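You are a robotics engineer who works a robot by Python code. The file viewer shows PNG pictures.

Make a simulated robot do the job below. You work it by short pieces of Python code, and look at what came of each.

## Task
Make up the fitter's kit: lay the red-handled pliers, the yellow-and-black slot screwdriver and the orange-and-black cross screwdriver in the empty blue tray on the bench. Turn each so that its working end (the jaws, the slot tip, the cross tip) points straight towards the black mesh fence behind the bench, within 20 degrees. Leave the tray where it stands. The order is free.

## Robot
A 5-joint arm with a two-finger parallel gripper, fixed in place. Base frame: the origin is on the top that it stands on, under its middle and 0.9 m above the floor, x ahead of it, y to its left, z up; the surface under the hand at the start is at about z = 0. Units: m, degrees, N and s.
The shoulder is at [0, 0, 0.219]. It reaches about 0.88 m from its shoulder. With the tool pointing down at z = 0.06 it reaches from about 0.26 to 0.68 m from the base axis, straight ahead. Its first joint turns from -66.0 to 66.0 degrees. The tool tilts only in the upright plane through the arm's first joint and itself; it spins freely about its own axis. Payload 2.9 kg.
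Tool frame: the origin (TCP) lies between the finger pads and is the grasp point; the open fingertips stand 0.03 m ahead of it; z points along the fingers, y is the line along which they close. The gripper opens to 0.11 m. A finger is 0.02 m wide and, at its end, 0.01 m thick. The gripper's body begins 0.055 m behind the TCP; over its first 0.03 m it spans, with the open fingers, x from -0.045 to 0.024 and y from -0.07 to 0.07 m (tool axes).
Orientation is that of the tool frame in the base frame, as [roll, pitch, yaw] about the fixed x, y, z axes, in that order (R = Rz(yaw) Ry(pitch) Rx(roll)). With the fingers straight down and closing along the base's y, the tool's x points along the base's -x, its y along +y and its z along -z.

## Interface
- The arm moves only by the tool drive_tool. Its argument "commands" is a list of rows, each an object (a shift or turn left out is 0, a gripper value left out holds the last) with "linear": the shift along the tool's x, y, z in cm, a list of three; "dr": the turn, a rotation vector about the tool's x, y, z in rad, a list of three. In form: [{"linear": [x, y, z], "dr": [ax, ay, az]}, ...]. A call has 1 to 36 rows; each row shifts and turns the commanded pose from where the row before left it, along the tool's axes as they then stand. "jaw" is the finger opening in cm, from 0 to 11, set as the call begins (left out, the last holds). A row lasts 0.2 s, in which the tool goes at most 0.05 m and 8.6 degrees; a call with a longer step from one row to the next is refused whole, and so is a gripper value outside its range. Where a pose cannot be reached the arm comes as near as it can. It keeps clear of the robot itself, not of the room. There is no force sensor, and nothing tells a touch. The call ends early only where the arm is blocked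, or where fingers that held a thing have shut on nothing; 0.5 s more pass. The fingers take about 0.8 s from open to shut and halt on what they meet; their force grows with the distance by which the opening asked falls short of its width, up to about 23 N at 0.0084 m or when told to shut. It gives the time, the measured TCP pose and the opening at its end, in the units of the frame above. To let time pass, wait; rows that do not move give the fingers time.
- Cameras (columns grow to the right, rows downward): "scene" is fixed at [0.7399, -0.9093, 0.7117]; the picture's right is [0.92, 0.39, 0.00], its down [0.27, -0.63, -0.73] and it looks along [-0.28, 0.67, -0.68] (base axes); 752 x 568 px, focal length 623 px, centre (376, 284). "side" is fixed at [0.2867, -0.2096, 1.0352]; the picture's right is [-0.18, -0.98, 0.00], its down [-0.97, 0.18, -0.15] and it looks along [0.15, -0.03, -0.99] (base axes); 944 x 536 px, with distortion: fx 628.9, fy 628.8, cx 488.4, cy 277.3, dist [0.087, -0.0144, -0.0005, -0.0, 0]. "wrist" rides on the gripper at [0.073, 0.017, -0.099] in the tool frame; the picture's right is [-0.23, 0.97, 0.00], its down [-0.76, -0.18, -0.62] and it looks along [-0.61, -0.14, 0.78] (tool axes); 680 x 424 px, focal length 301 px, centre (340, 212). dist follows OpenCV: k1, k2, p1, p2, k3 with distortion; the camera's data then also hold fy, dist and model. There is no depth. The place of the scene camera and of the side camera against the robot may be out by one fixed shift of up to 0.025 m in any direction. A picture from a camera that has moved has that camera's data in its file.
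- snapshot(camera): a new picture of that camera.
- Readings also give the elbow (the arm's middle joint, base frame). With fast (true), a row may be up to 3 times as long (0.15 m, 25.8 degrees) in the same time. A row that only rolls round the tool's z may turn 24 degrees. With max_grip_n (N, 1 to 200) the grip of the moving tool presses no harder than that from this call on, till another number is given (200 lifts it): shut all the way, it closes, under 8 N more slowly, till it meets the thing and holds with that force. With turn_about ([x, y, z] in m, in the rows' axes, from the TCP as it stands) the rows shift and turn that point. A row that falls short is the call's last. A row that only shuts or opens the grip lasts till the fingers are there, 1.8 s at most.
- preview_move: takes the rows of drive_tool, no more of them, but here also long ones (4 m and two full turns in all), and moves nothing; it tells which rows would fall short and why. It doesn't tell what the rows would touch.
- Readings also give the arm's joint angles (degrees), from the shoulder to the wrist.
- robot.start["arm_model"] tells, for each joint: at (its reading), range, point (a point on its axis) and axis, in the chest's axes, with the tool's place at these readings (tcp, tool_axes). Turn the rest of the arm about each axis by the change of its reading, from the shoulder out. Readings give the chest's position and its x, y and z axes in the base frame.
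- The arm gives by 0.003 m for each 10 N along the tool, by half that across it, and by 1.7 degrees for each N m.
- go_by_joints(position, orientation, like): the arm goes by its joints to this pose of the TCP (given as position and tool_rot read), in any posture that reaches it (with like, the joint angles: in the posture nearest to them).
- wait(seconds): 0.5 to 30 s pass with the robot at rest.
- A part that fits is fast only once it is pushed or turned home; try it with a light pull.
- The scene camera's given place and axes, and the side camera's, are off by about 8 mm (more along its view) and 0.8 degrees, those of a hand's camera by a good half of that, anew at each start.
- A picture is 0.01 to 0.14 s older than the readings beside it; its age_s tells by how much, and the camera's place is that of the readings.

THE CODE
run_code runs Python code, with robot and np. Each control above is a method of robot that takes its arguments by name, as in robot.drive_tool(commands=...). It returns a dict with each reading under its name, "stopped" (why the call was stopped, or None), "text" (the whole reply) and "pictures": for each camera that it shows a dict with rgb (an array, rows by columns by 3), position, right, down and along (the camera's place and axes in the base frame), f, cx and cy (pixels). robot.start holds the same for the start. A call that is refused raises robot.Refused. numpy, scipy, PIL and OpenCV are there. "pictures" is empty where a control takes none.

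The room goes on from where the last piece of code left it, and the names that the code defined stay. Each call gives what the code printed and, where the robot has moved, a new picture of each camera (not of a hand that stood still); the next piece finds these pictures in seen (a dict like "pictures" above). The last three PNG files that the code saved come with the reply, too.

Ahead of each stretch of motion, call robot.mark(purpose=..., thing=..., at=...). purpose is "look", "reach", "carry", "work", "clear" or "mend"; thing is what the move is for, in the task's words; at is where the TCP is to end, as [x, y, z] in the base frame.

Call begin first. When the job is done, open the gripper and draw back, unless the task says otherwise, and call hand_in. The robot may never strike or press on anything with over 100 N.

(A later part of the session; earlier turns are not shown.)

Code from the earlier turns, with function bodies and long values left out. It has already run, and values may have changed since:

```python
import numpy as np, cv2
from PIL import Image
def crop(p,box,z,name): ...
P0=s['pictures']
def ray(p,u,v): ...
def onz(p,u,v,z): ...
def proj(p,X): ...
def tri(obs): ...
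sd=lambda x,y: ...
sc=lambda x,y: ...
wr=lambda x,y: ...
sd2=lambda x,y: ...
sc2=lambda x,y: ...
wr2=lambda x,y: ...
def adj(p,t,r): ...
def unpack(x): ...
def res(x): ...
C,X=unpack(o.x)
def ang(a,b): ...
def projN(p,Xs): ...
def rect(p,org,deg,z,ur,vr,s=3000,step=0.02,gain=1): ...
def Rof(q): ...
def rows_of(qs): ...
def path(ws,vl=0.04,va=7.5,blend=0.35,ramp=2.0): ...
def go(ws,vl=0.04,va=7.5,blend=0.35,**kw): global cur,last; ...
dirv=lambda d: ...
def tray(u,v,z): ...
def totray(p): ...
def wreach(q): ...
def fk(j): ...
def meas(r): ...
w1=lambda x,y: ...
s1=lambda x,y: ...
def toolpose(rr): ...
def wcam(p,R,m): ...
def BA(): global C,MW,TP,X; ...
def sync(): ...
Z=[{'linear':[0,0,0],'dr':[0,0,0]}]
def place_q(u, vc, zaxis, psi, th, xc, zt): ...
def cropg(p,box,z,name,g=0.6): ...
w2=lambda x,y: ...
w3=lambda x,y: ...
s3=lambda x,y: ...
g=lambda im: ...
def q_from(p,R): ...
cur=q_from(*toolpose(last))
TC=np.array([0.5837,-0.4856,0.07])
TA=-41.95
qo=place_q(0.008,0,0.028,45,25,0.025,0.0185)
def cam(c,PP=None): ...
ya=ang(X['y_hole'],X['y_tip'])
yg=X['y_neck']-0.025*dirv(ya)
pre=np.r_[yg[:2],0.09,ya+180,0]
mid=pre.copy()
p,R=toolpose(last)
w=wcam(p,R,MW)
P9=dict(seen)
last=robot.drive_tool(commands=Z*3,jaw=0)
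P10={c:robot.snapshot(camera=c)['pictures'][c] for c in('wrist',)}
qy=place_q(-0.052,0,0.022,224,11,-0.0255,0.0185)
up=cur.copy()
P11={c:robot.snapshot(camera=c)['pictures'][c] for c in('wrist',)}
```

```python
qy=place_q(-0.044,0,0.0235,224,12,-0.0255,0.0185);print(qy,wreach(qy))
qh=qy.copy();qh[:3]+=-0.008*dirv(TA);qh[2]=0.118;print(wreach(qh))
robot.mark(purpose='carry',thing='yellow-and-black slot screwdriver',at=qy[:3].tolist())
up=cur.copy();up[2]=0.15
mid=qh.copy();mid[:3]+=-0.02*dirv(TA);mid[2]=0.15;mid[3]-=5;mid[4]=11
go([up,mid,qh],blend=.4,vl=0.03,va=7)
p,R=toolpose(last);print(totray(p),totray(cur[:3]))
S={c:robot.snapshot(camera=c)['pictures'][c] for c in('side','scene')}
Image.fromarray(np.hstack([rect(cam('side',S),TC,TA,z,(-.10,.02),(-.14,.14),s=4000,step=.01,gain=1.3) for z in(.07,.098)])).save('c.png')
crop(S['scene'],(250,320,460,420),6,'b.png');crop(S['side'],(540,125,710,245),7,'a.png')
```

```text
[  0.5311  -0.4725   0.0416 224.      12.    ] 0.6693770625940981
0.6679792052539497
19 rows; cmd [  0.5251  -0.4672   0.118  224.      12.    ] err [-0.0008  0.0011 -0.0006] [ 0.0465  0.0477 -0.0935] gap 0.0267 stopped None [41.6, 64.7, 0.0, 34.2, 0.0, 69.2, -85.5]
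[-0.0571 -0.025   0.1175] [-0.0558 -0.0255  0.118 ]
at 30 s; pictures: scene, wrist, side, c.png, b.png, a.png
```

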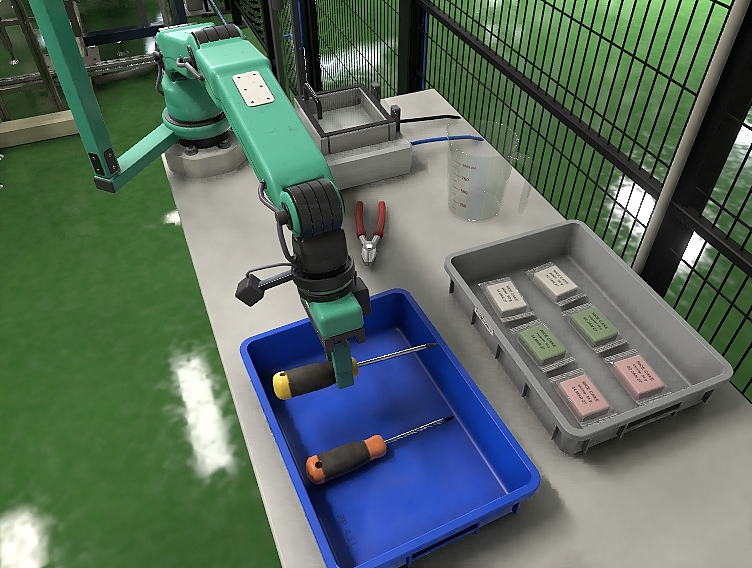

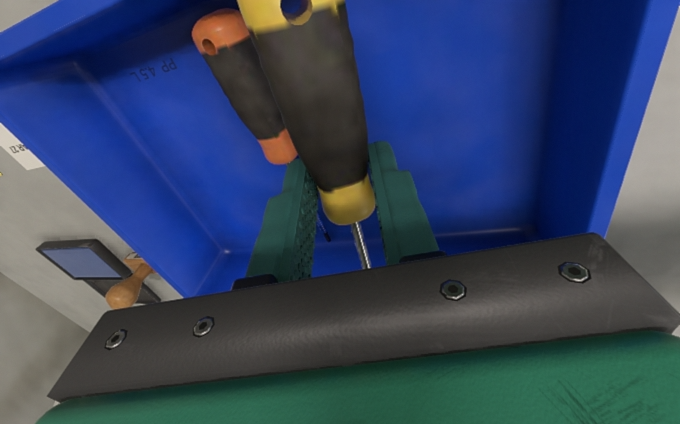

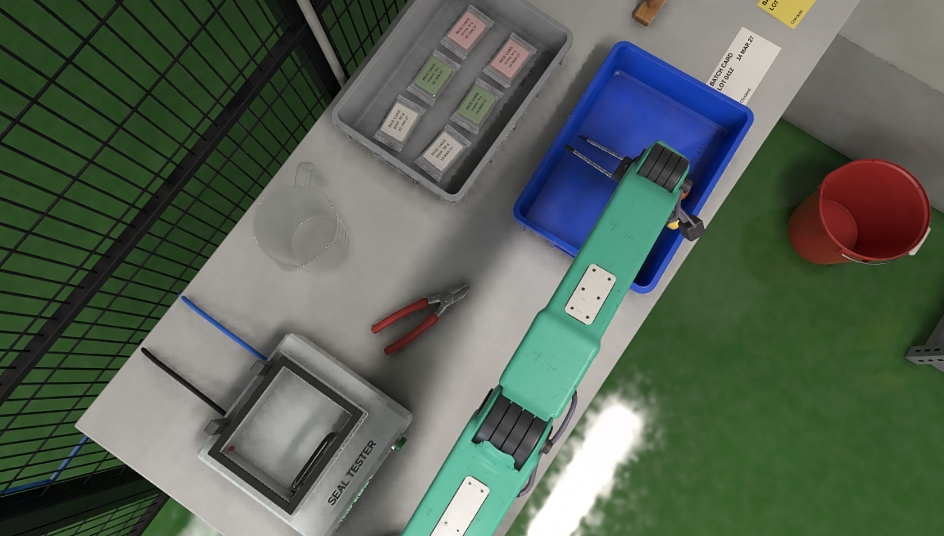

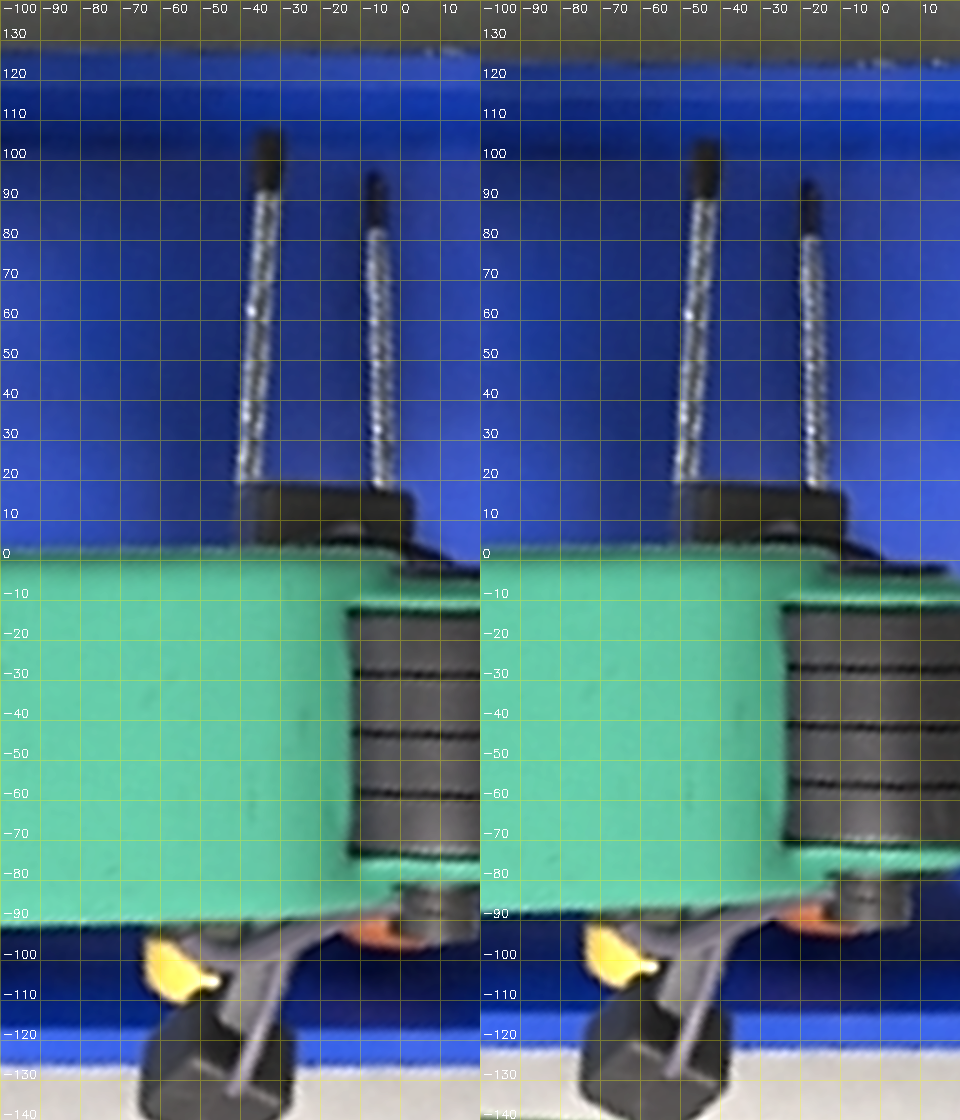

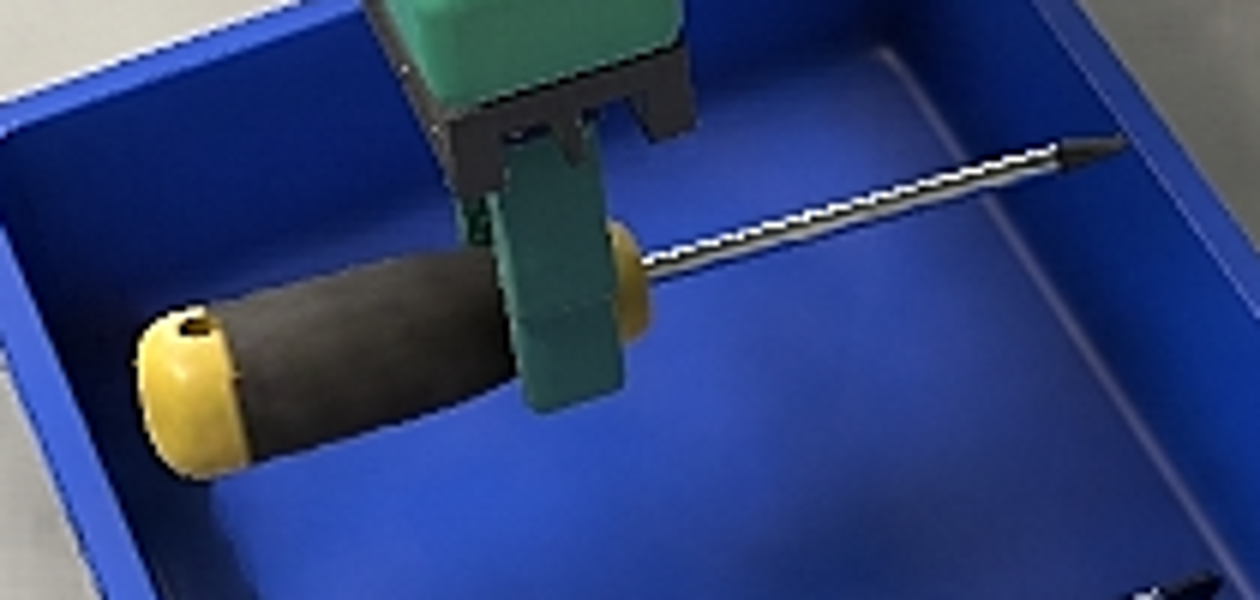

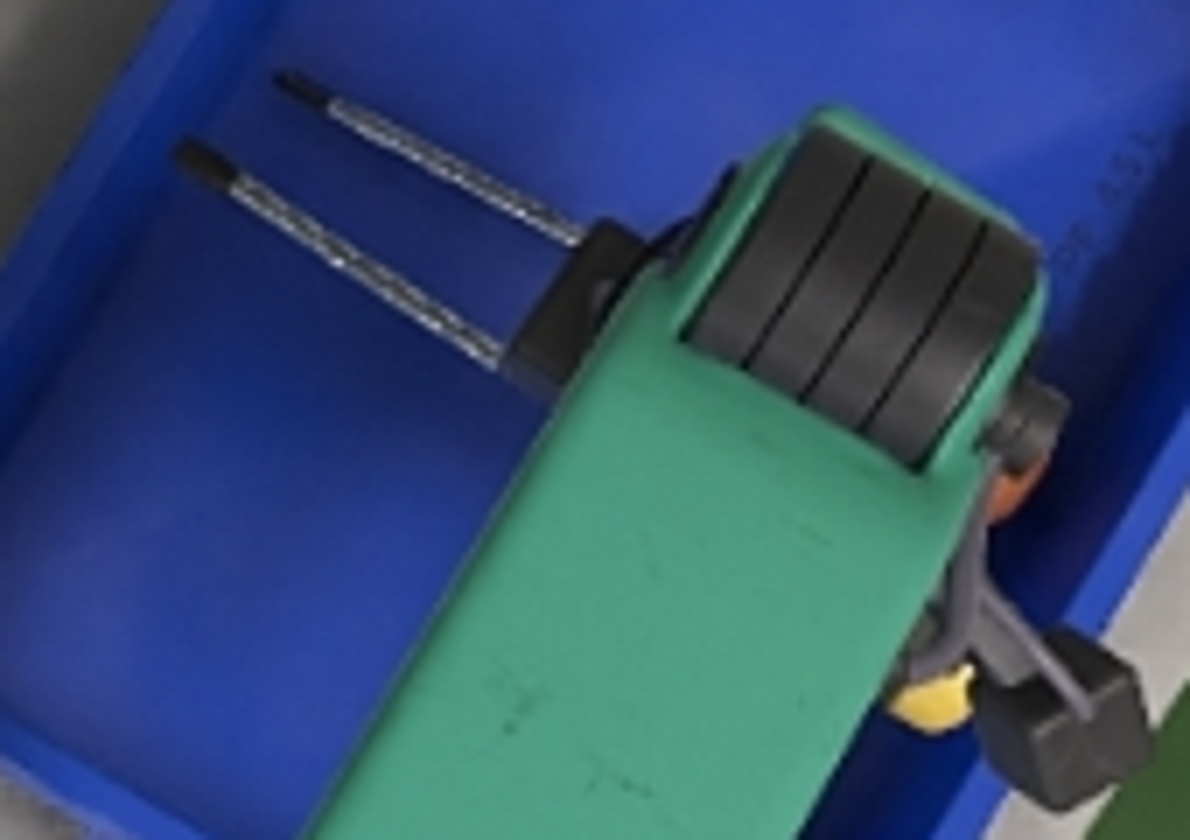

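```python
go([qy],vl=0.018)
print(totray(toolpose(last)[0]))
S0=robot.snapshot(camera='wrist')['pictures']['wrist'];Image.fromarray(S0['rgb'].astype(np.uint8)).save('a.png')
if last['stopped'] is None:
    robot.mark(purpose='clear',thing='yellow-and-black slot screwdriver',at=qy[:3].tolist())
    last=robot.drive_tool(commands=Z*3,jaw=3.8);print(last['finger_gap'],totray(toolpose(last)[0]))
pm=(X['p_h1']+X['p_h2'])/2;pa=ang(pm,X['p_tip']);pc=(pm+X['p_tip'])/2;print(pc,pa)
Image.fromarray(np.vstack([rect(cam(c,P9),pc,pa,z,(-.1,.1),(-.035,.035),s=6000,step=.01) for c,z in(('side',.007),('scene',.007))])).save('b.png')
```

```text
7 rows; cmd [  0.5311  -0.4725   0.0416 224.      12.    ] err [ 0.0001  0.0003 -0.0006] [ 0.047   0.0472 -0.0934] gap 0.0267 stopped None [41.6, 72.2, 0.0, 32.2, 0.0, 63.6, -85.5]
[-0.0479 -0.0249  0.0417]
0.038 [-0.0479 -0.0257  0.0416]
[ 0.4139 -0.1108  0.0079] -68.19667209373166
at 33 s; pictures: scene, wrist, side, a.png, b.png
```

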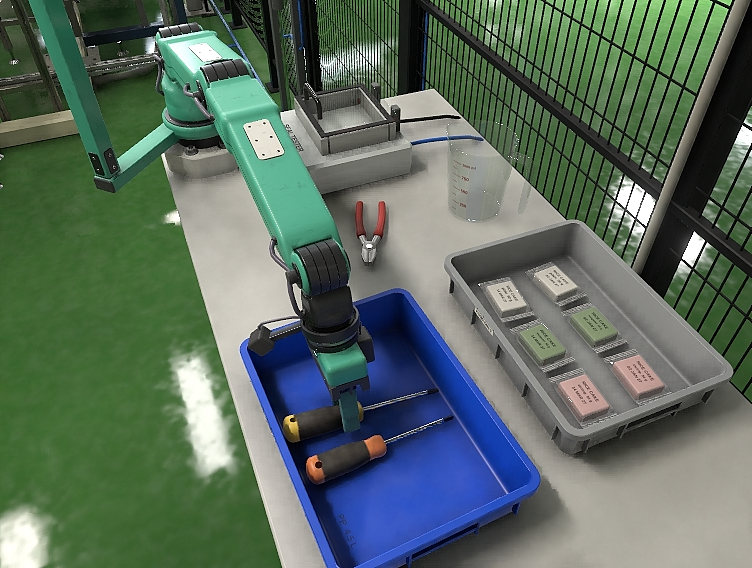

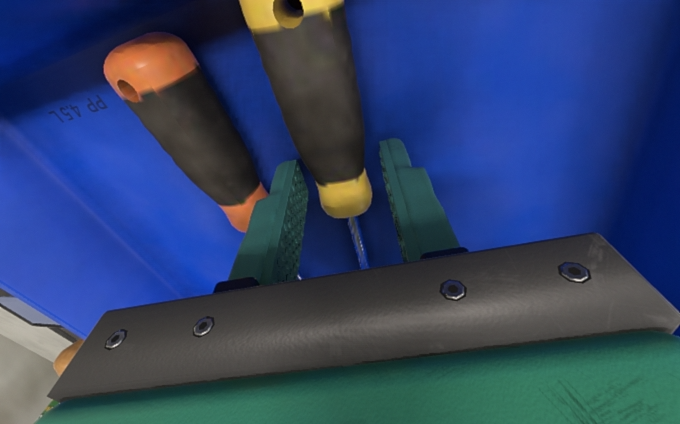

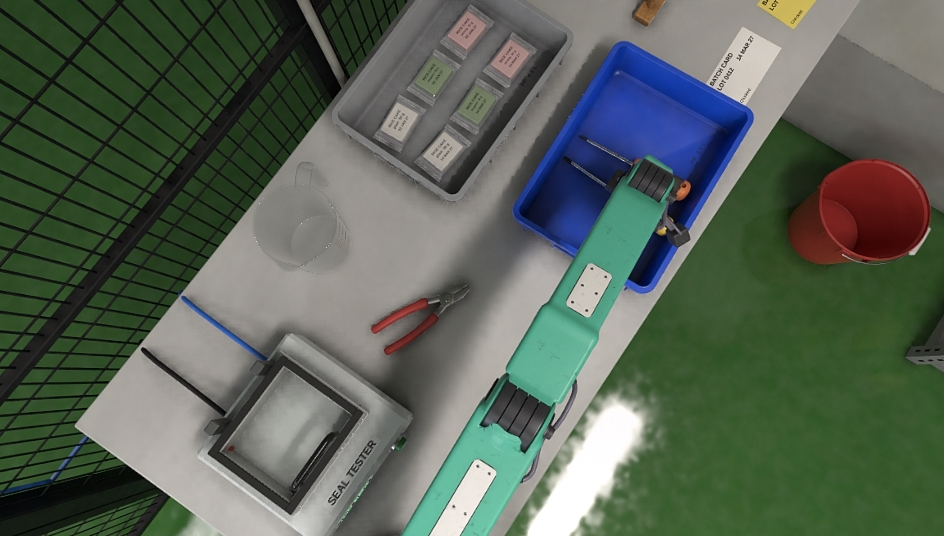

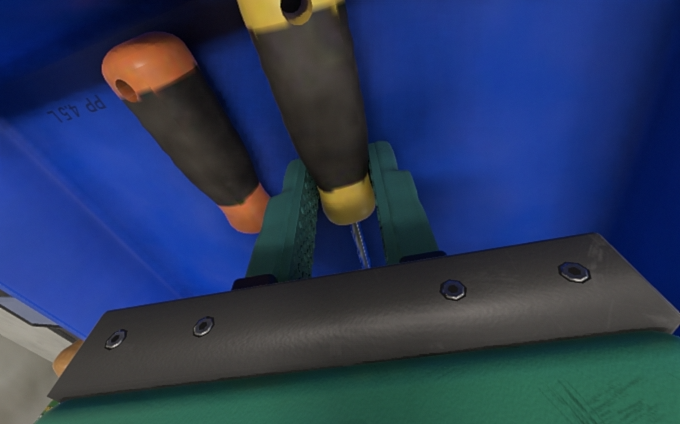

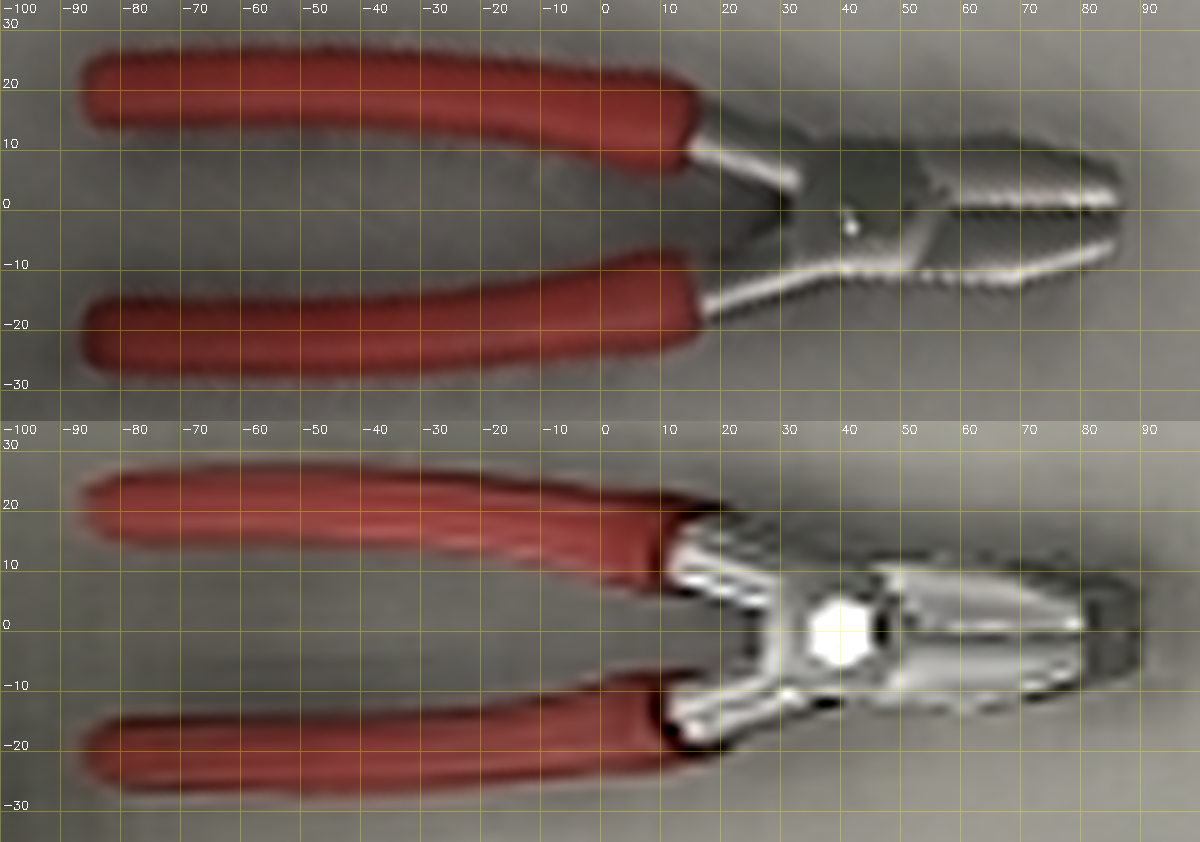

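```python
cropg(P9['scene'],(255,0,425,205),5,'a.png',.75);cropg(P9['side'],(190,325,420,536),5,'b.png',.75)
n=dirv(-16+90)
for nm,uv in dict(lid1=(333,435),lid2=(295,490),chamber=(368,413),corner=(411,415),knob=(405,442),jug=(345,255)).items():
    for z in(.07,.15,.25,.35):
        p=onz(C['side'],*uv,z);print(nm,p,'r',round(p@dirv(-16),3),'lat',round(p@n,3))
```

```text
lid1 [0.2531 0.0455 0.07  ] r 0.231 lat 0.114
lid1 [0.2568 0.0255 0.15  ] r 0.24 lat 0.095
lid1 [0.2614 0.0004 0.25  ] r 0.251 lat 0.072
lid1 [ 0.266  -0.0247  0.35  ] r 0.263 lat 0.05
lid2 [0.1869 0.1096 0.07  ] r 0.15 lat 0.157
lid2 [0.1961 0.0842 0.15  ] r 0.165 lat 0.135
lid2 [0.2076 0.0525 0.25  ] r 0.185 lat 0.108
lid2 [0.219  0.0209 0.35  ] r 0.205 lat 0.08
chamber [ 0.2748 -0.0098  0.07  ] r 0.267 lat 0.066
chamber [ 0.2767 -0.0253  0.15  ] r 0.273 lat 0.052
chamber [ 0.2791 -0.0446  0.25  ] r 0.281 lat 0.034
chamber [ 0.2815 -0.064   0.35  ] r 0.288 lat 0.016
corner [ 0.26   -0.0724  0.07  ] r 0.27 lat 0.002
corner [ 0.2631 -0.0827  0.15  ] r 0.276 lat -0.007
corner [ 0.267  -0.0956  0.25  ] r 0.283 lat -0.018
corner [ 0.2709 -0.1084  0.35  ] r 0.29 lat -0.03
knob [ 0.2231 -0.0575  0.07  ] r 0.23 lat 0.006
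knob [ 0.2293 -0.069   0.15  ] r 0.239 lat -0.003
knob [ 0.237  -0.0834  0.25  ] r 0.251 lat -0.015
knob [ 0.2447 -0.0979  0.35  ] r 0.262 lat -0.027
jug [ 0.5194 -0.0108  0.07  ] r 0.502 lat 0.133
jug [ 0.5011 -0.0262  0.15  ] r 0.489 lat 0.113
jug [ 0.4782 -0.0455  0.25  ] r 0.472 lat 0.088
jug [ 0.4553 -0.0647  0.35  ] r 0.455 lat 0.063
at 33 s; pictures: a.png, b.png
```

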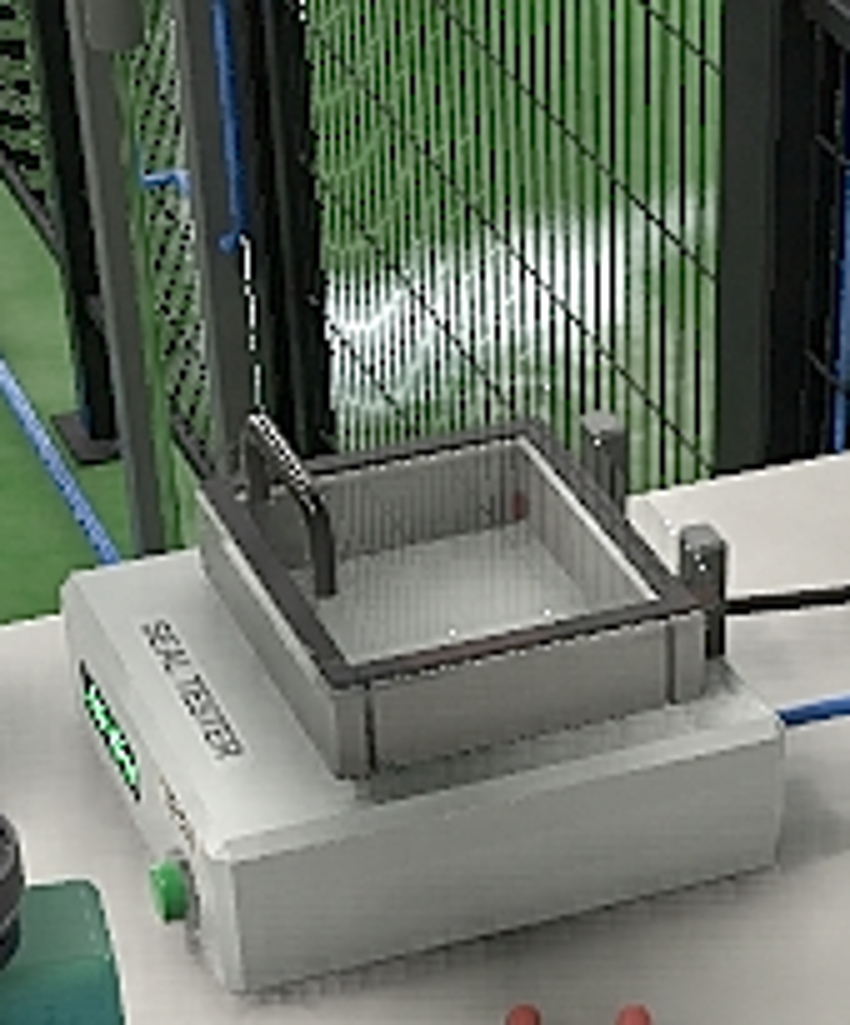

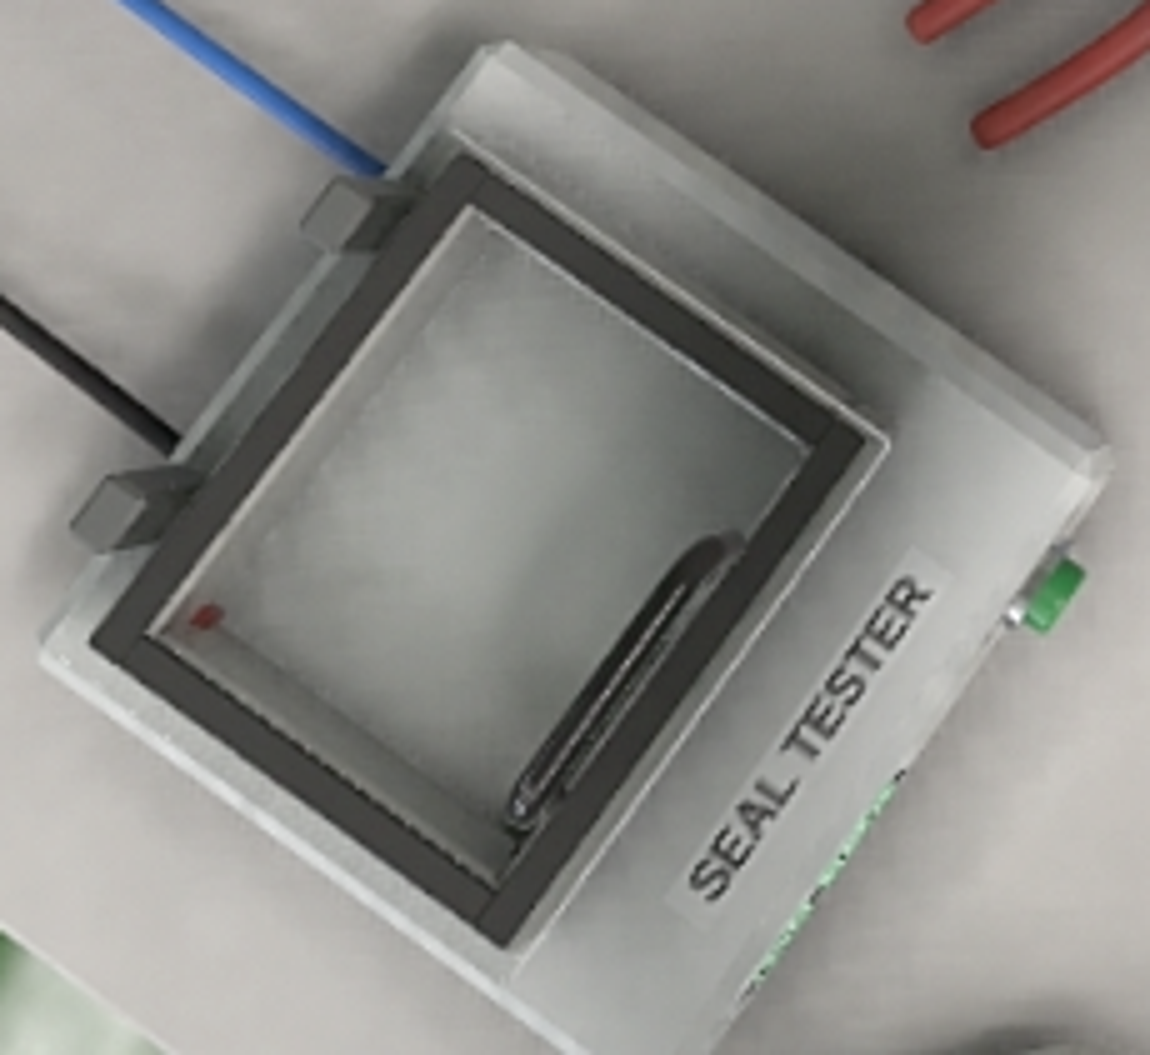

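```python
pg=pc+0.010*dirv(pa);pg[2]=0.0325
robot.mark(purpose='reach',thing='red-handled pliers',at=pg.tolist())
up=cur.copy();up[:3]+=-0.02*dirv(TA);up[2]=0.16
pre=np.r_[pg[:2],0.09,pa+180,0]
mid=pre.copy();mid[:3]+=0.03*dirv(-72);mid[2]=0.15;mid[3]+=6
go([up,mid,pre],blend=.45,vl=0.035,va=8)
p,R=toolpose(last);print(p)
w=wcam(p,R,MW);w['rgb']=robot.snapshot(camera='wrist')['pictures']['wrist']['rgb']
Image.fromarray(g(np.vstack([rect(w,pc,pa,z,(-.1,.1),(-.035,.035),s=6000,step=.01) for z in(.008,)]))).save('a.png')
```

```text
20 rows; cmd [  0.4176  -0.1201   0.09   111.8033   0.    ] err [-0.0026  0.003  -0.0002] [ 0.0371 -0.0929 -0.1033] gap 0.038 stopped None [15.8, 25.7, 0.0, 109.9, 0.0, 44.4, 52.4]
[ 0.4155 -0.1174  0.0895]
at 38 s; pictures: scene, wrist, side, a.png
```

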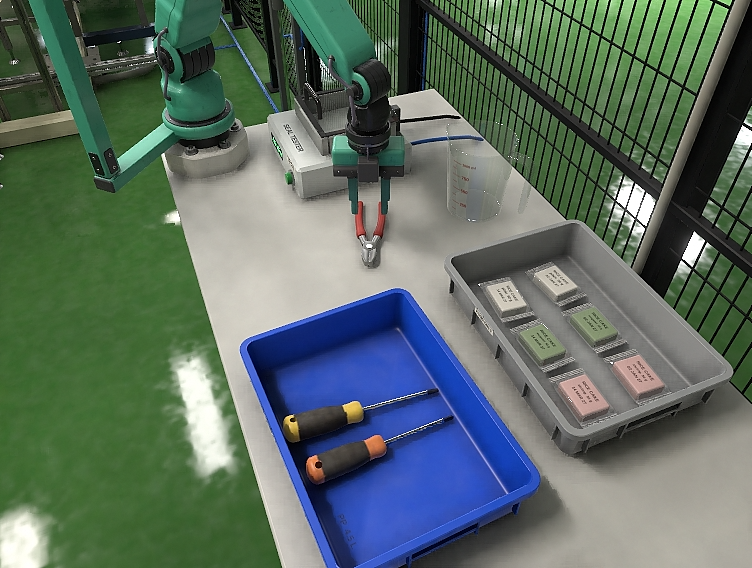

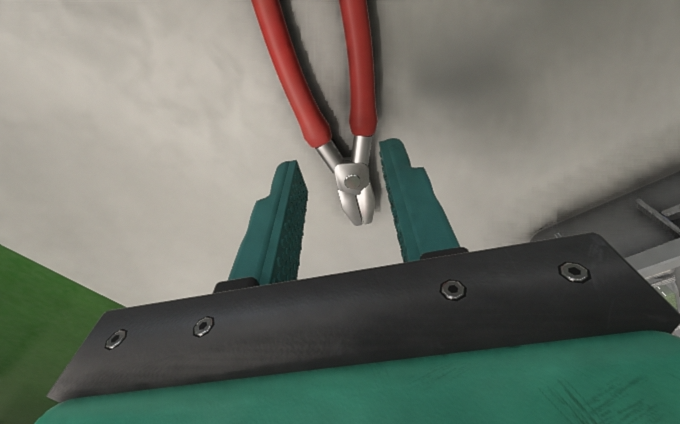

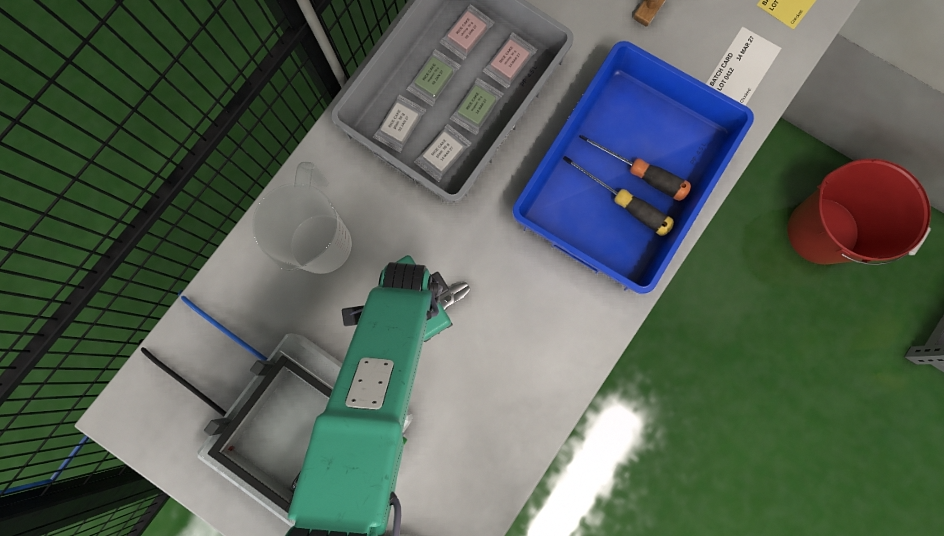

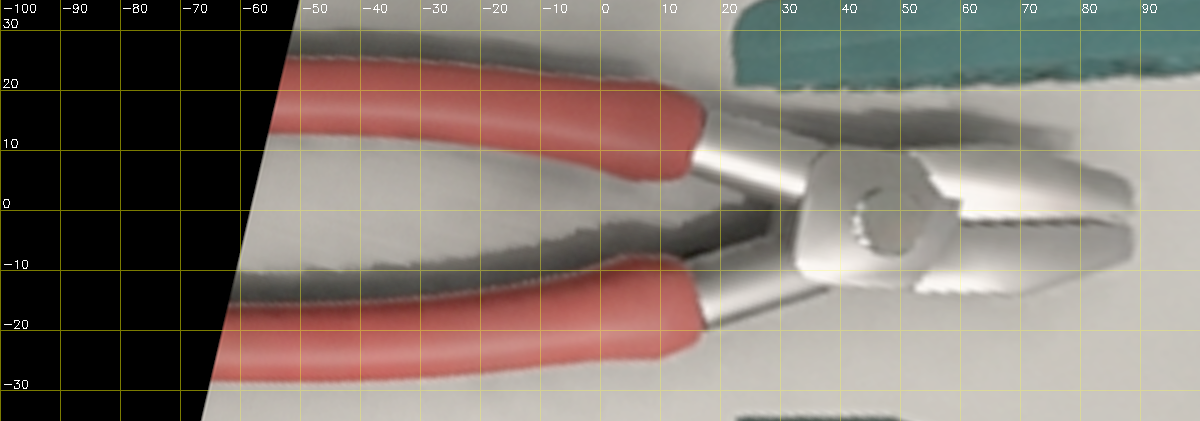

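```python
P12=dict(seen)
Image.fromarray(rect(cam('side',P12),TC,TA,.014,(-.19,.07),(-.14,.14),s=3000,step=.02,gain=1.3)).save('b.png')
pg=pc+0.010*dirv(pa)-0.001*dirv(pa+90);pg[2]=0.0325
go([np.r_[pg,pa+180,0]],vl=0.016,jaw=7)
last=robot.drive_tool(commands=Z*3,jaw=0);print(last['clock'],last['finger_gap'],toolpose(last)[0]);r13=last
P13={c:robot.snapshot(camera=c)['pictures'][c] for c in('wrist',)}
qp=np.r_[tray(-0.108,0.018,0.038),225.5,0]
robot.mark(purpose='carry',thing='red-handled pliers',at=qp[:3].tolist())
up=cur.copy();up[2]+=0.025
go([up],vl=0.012)
P14={c:robot.snapshot(camera=c)['pictures'][c] for c in('wrist',)}
Image.fromarray(g(np.hstack([PP['wrist']['rgb'][:300,220:470] for PP in(P13,P14)]))).resize((1500,900),Image.BICUBIC).save('a.png')
```

```text
6 rows; cmd [  0.4167  -0.1205   0.0325 111.8033   0.    ] err [ 0.0001  0.0017 -0.0016] [ 0.0371 -0.0929 -0.1033] gap 0.07 stopped None [15.9, 32.7, 0.0, 111.1, 0.0, 36.3, 52.2]
40.8 0.0478 [ 0.4166 -0.1187  0.0309]
5 rows; cmd [  0.4167  -0.1205   0.0575 111.8033   0.    ] err [-0.0015  0.0005 -0.0009] [-0.0188 -0.2228 -0.1032] gap 0.0478 stopped None [16.1, 29.5, 0.0, 110.9, 0.0, 39.6, 52.1]
at 42 s; pictures: scene, wrist, side, b.png, a.png
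```

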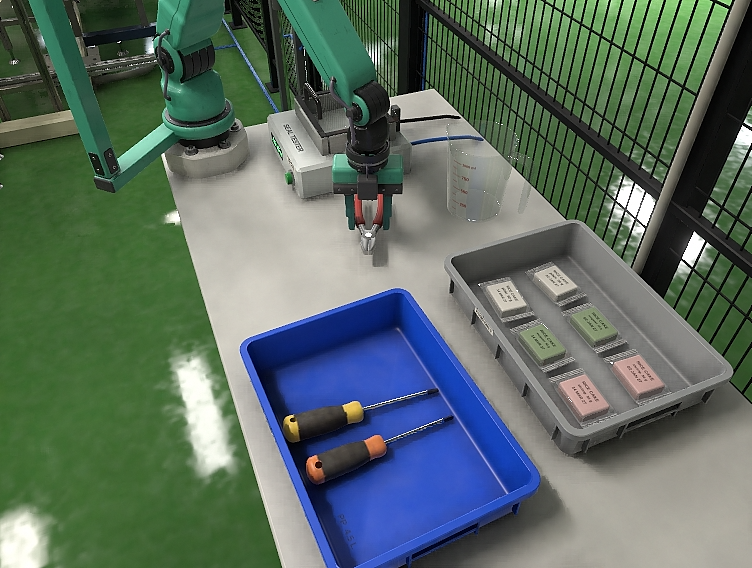

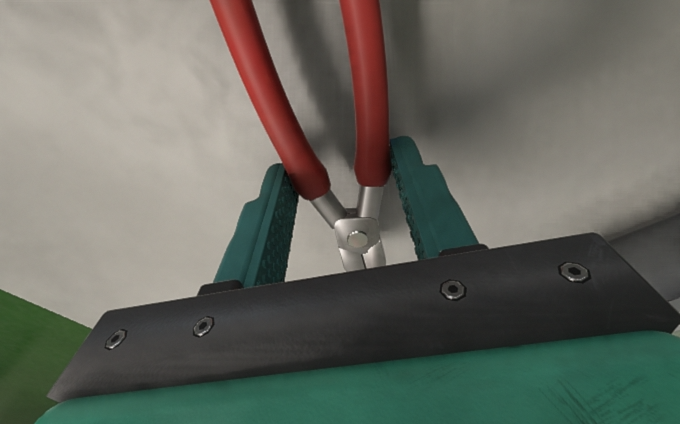

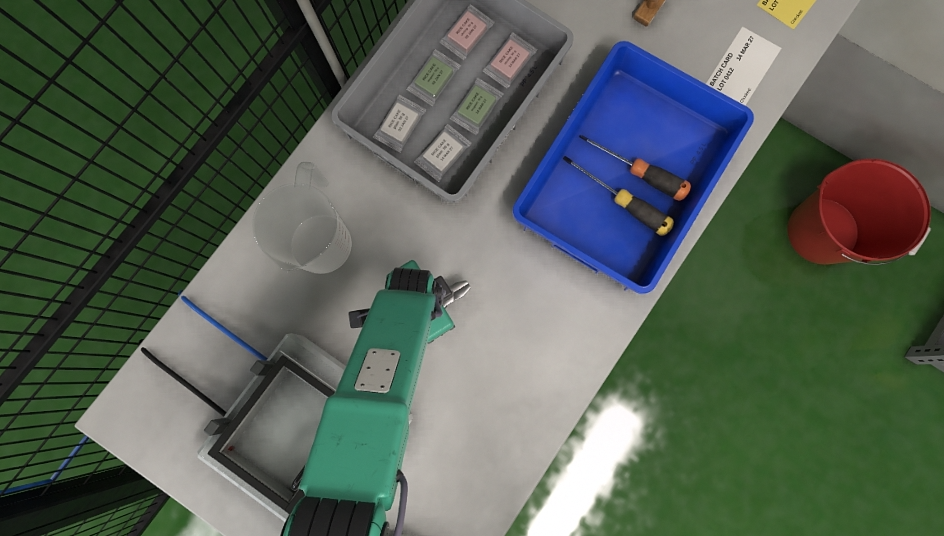

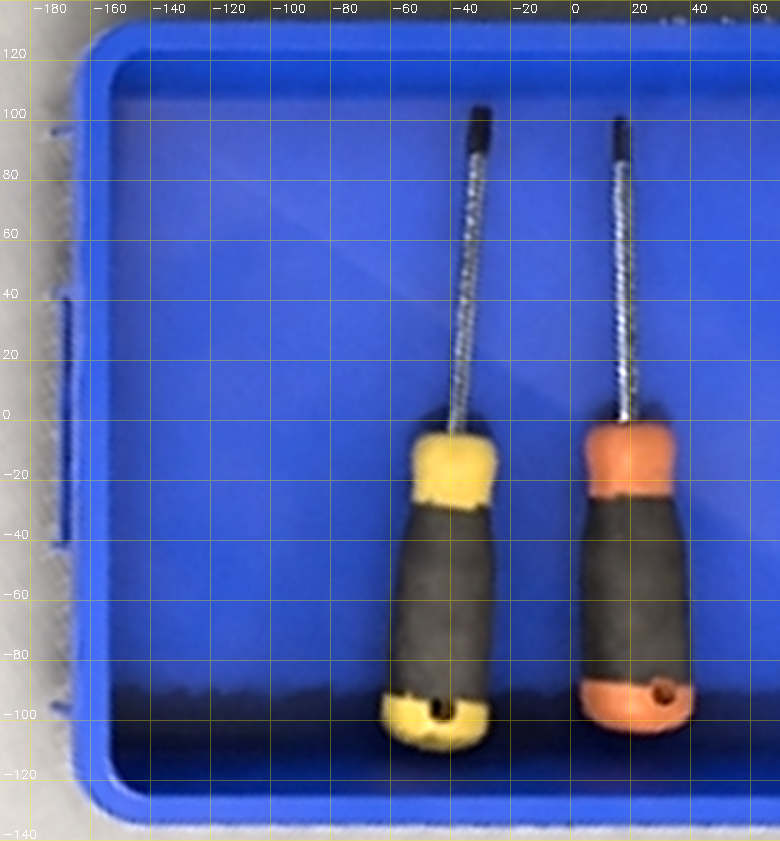

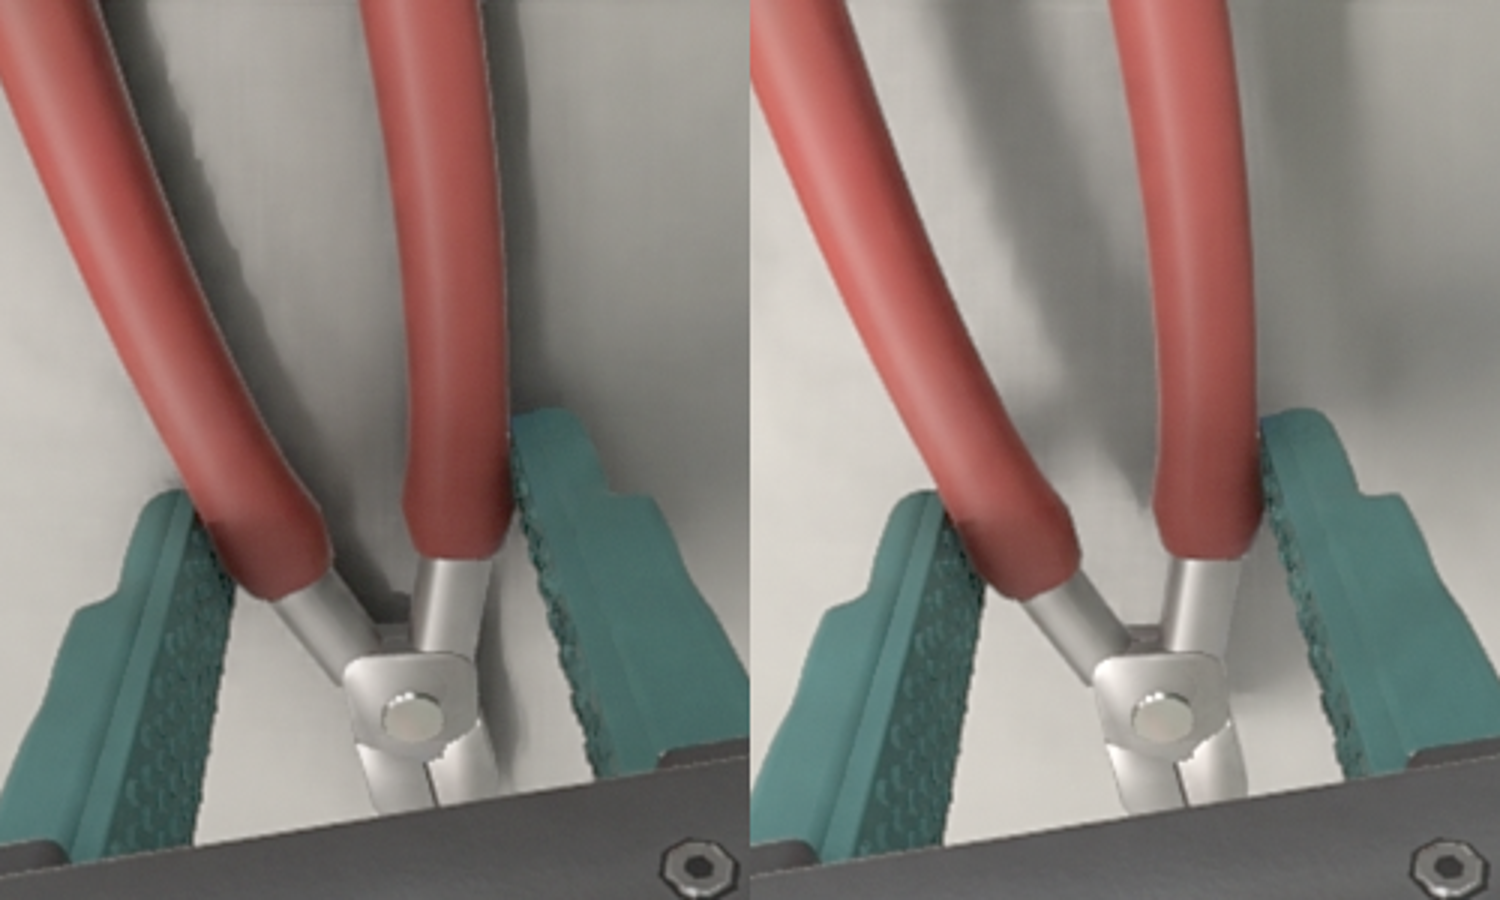

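```python
qp=np.r_[tray(-0.103,0.015,0.0362),225.5,0]
robot.mark(purpose='carry',thing='red-handled pliers',at=qp[:3].tolist())
qh=qp.copy();qh[2]=0.118
up=cur.copy();up[2]=0.15
mid=qh.copy();mid[:3]+=-0.015*dirv(-70);mid[2]=0.15;mid[3]-=4
go([up,mid,qh],blend=.4,vl=0.028,va=7)
p,R=toolpose(last);print(totray(p),totray(cur[:3]))
S={c:robot.snapshot(camera=c)['pictures'][c] for c in('side','scene')}
Image.fromarray(rect(cam('scene',S),TC,TA,.095,(-.18,.0),(-.14,.14),s=3500,step=.02)).save('c.png')
```

```text
22 rows; cmd [  0.5171  -0.4056   0.118  225.5      0.    ] err [-0.0006 -0.     -0.0014] [ 0.3519  0.2149 -0.0997] gap 0.0478 stopped None [38.1, 63.5, 0.0, 35.9, 0.0, 80.8, -83.5]
[-0.1035  0.0148  0.1168] [-0.103  0.015  0.118]
at 47 s; pictures: scene, wrist, side, c.png
```

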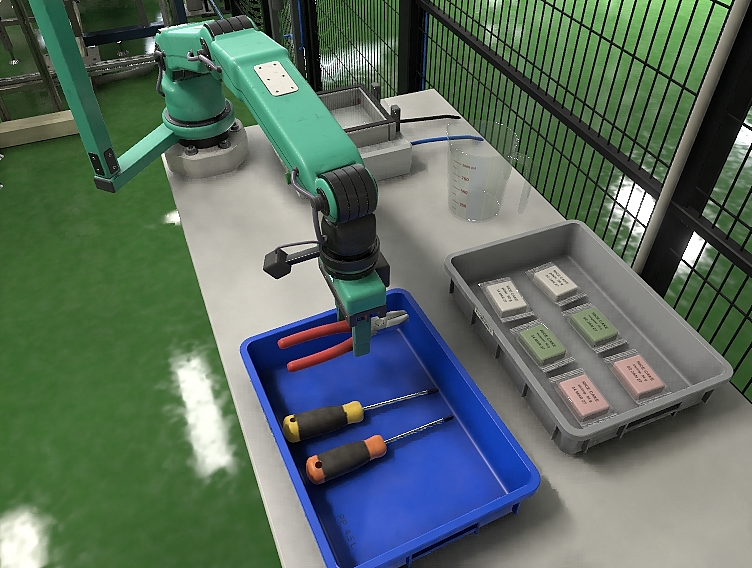

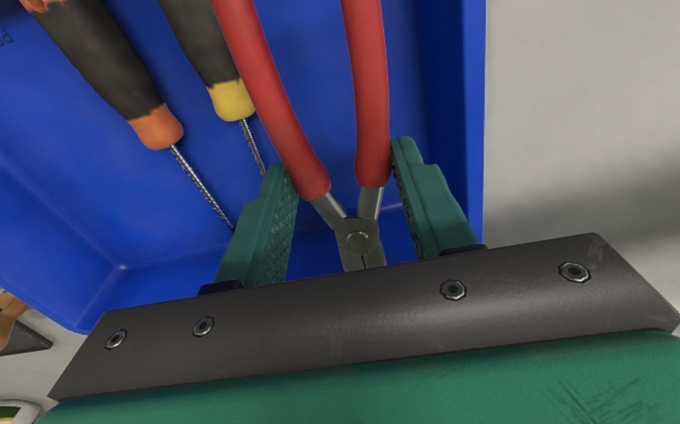

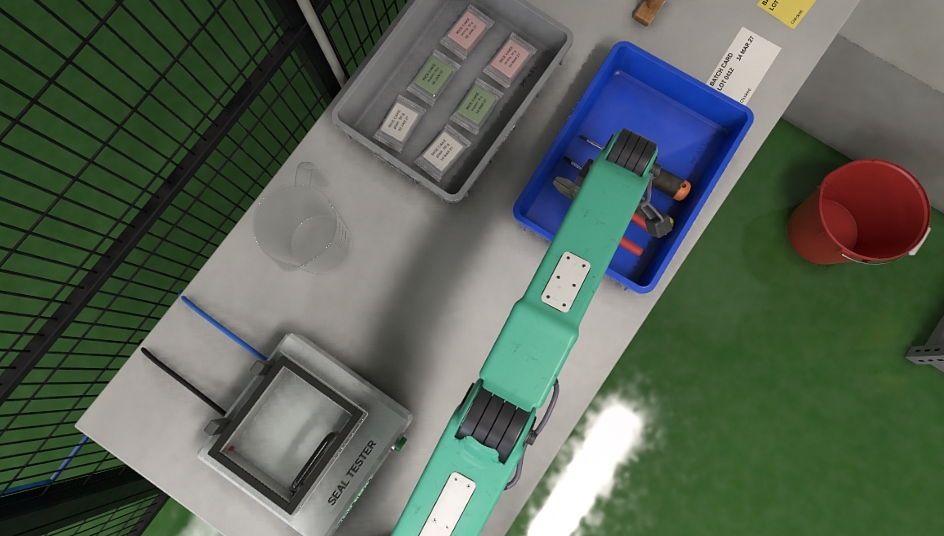

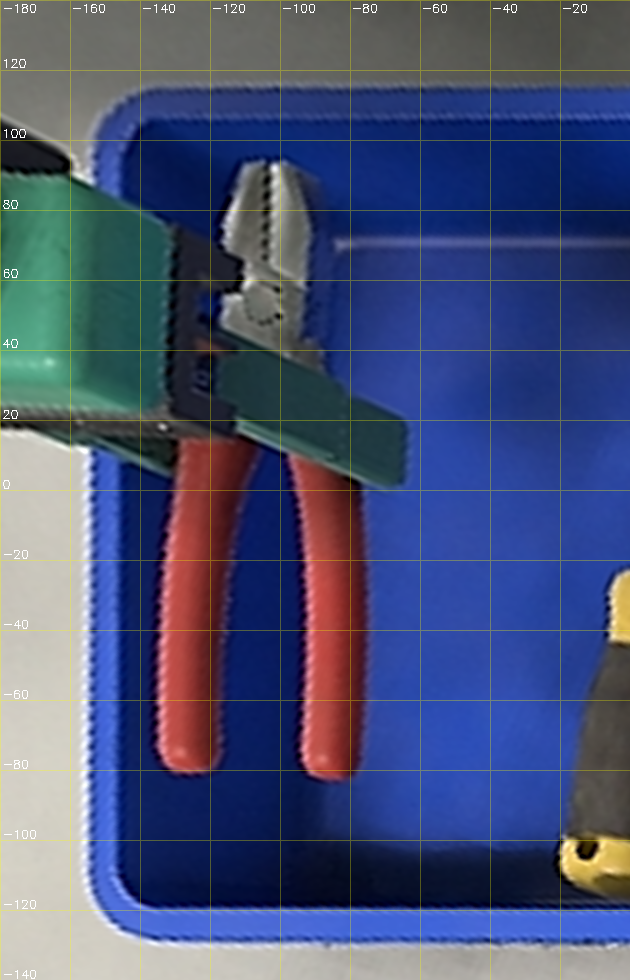

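```python
qp[2]=0.037
go([qp],vl=0.018)
print(totray(toolpose(last)[0]))
if last['stopped'] is None:
    robot.mark(purpose='clear',thing='red-handled pliers',at=qp[:3].tolist())
    last=robot.drive_tool(commands=Z*3,jaw=6.0);print(last['finger_gap'],totray(toolpose(last)[0]))
```

```text
7 rows; cmd [  0.5171  -0.4056   0.037  225.5      0.    ] err [-0.0001  0.0019  0.0003] [ 0.3519  0.2149 -0.0997] gap 0.0478 stopped None [38.0, 67.9, 0.0, 40.9, 0.0, 71.4, -83.4]
[-0.1041  0.0163  0.0372]
0.0597 [-0.1041  0.0162  0.0372]
at 50 s; pictures: scene, wrist, side
```

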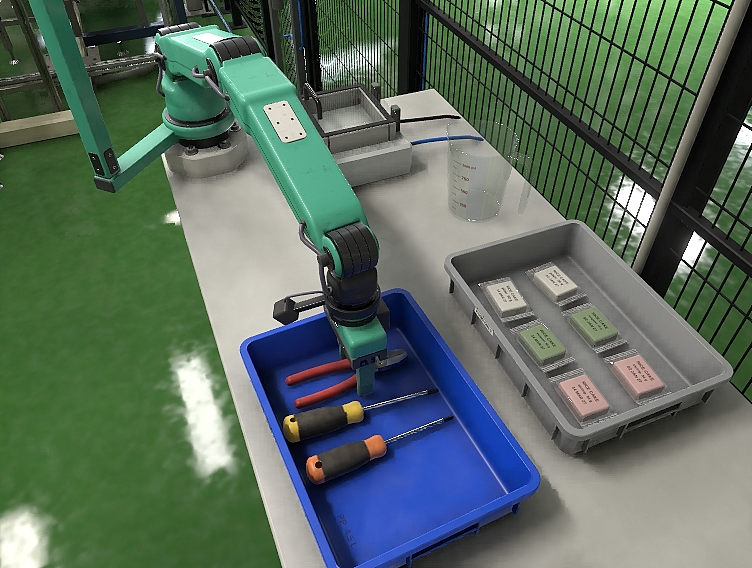

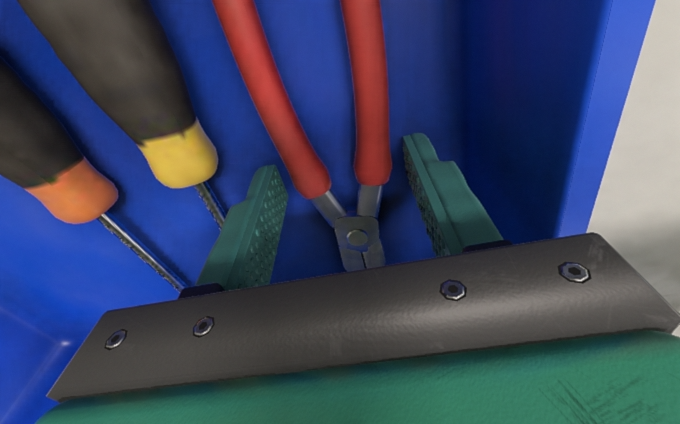

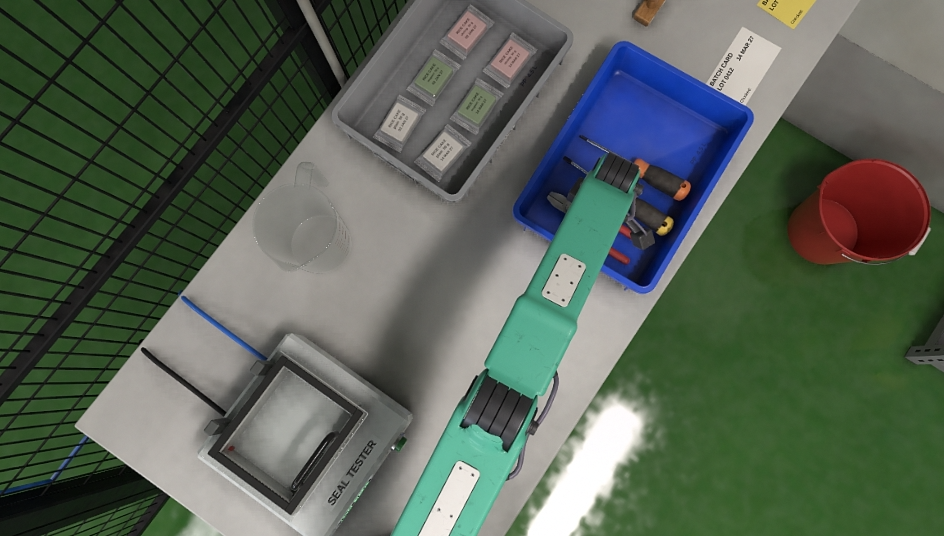

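```python
up=cur.copy();up[2]=0.16;up[:3]+=-0.004*dirv(TA)
end=np.array([0.36,-0.285,0.22,225.5,0])
robot.mark(purpose='clear',thing='red-handled pliers',at=end[:3].tolist())
go([up,end],blend=.35,vl=0.035)
S={c:robot.snapshot(camera=c)['pictures'][c] for c in('side','scene')}
Image.fromarray(rect(cam('side',S),TC,-45,.014,(-.2,.22),(-.16,.16),s=3000,step=.02,gain=1.2)).save('a.png')
# fence rails (horizontal lines): their heading does not depend on the height assumed
for c,a,b in [('side',(0,398),(300,28)),('scene',(428,5),(668,188))]:
    print('fence rail',c,ang(onz(C[c],*a,0.1),onz(C[c],*b,0.1)))
def blue(PP):
    a=PP['side']['rgb'].astype(int);m=((a[...,2]-a[...,0]>50)&(a[...,2]-a[...,1]>30)).astype(np.uint8);m[:,:480]=0
    c=max(cv2.findContours(m,cv2.RETR_EXTERNAL,cv2.CHAIN_APPROX_NONE)[0],key=cv2.contourArea)[:,0]
    return cv2.minAreaRect(np.array([onz(C['side'],*uv,.07)[:2]*1000 for uv in c],np.float32))
print(blue(P0),blue(S))
```

```text
12 rows; cmd [  0.36   -0.285   0.22  225.5     0.   ] err [-0.0015  0.0016 -0.0017] [-0.0011  0.1414 -0.1001] gap 0.0597 stopped None [38.3, 18.5, 0.0, 95.8, 0.0, 65.7, -83.7]
fence rail side -44.80721001893974
fence rail scene -43.43870787287249
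((582.02783203125, -482.4464111328125), (254.7421112060547, 354.7897033691406), 48.08420181274414) ((580.1936645507812, -480.6546936035156), (254.77883911132812, 355.48687744140625), 47.8939094543457)
at 53 s; pictures: scene, wrist, side, a.png
```

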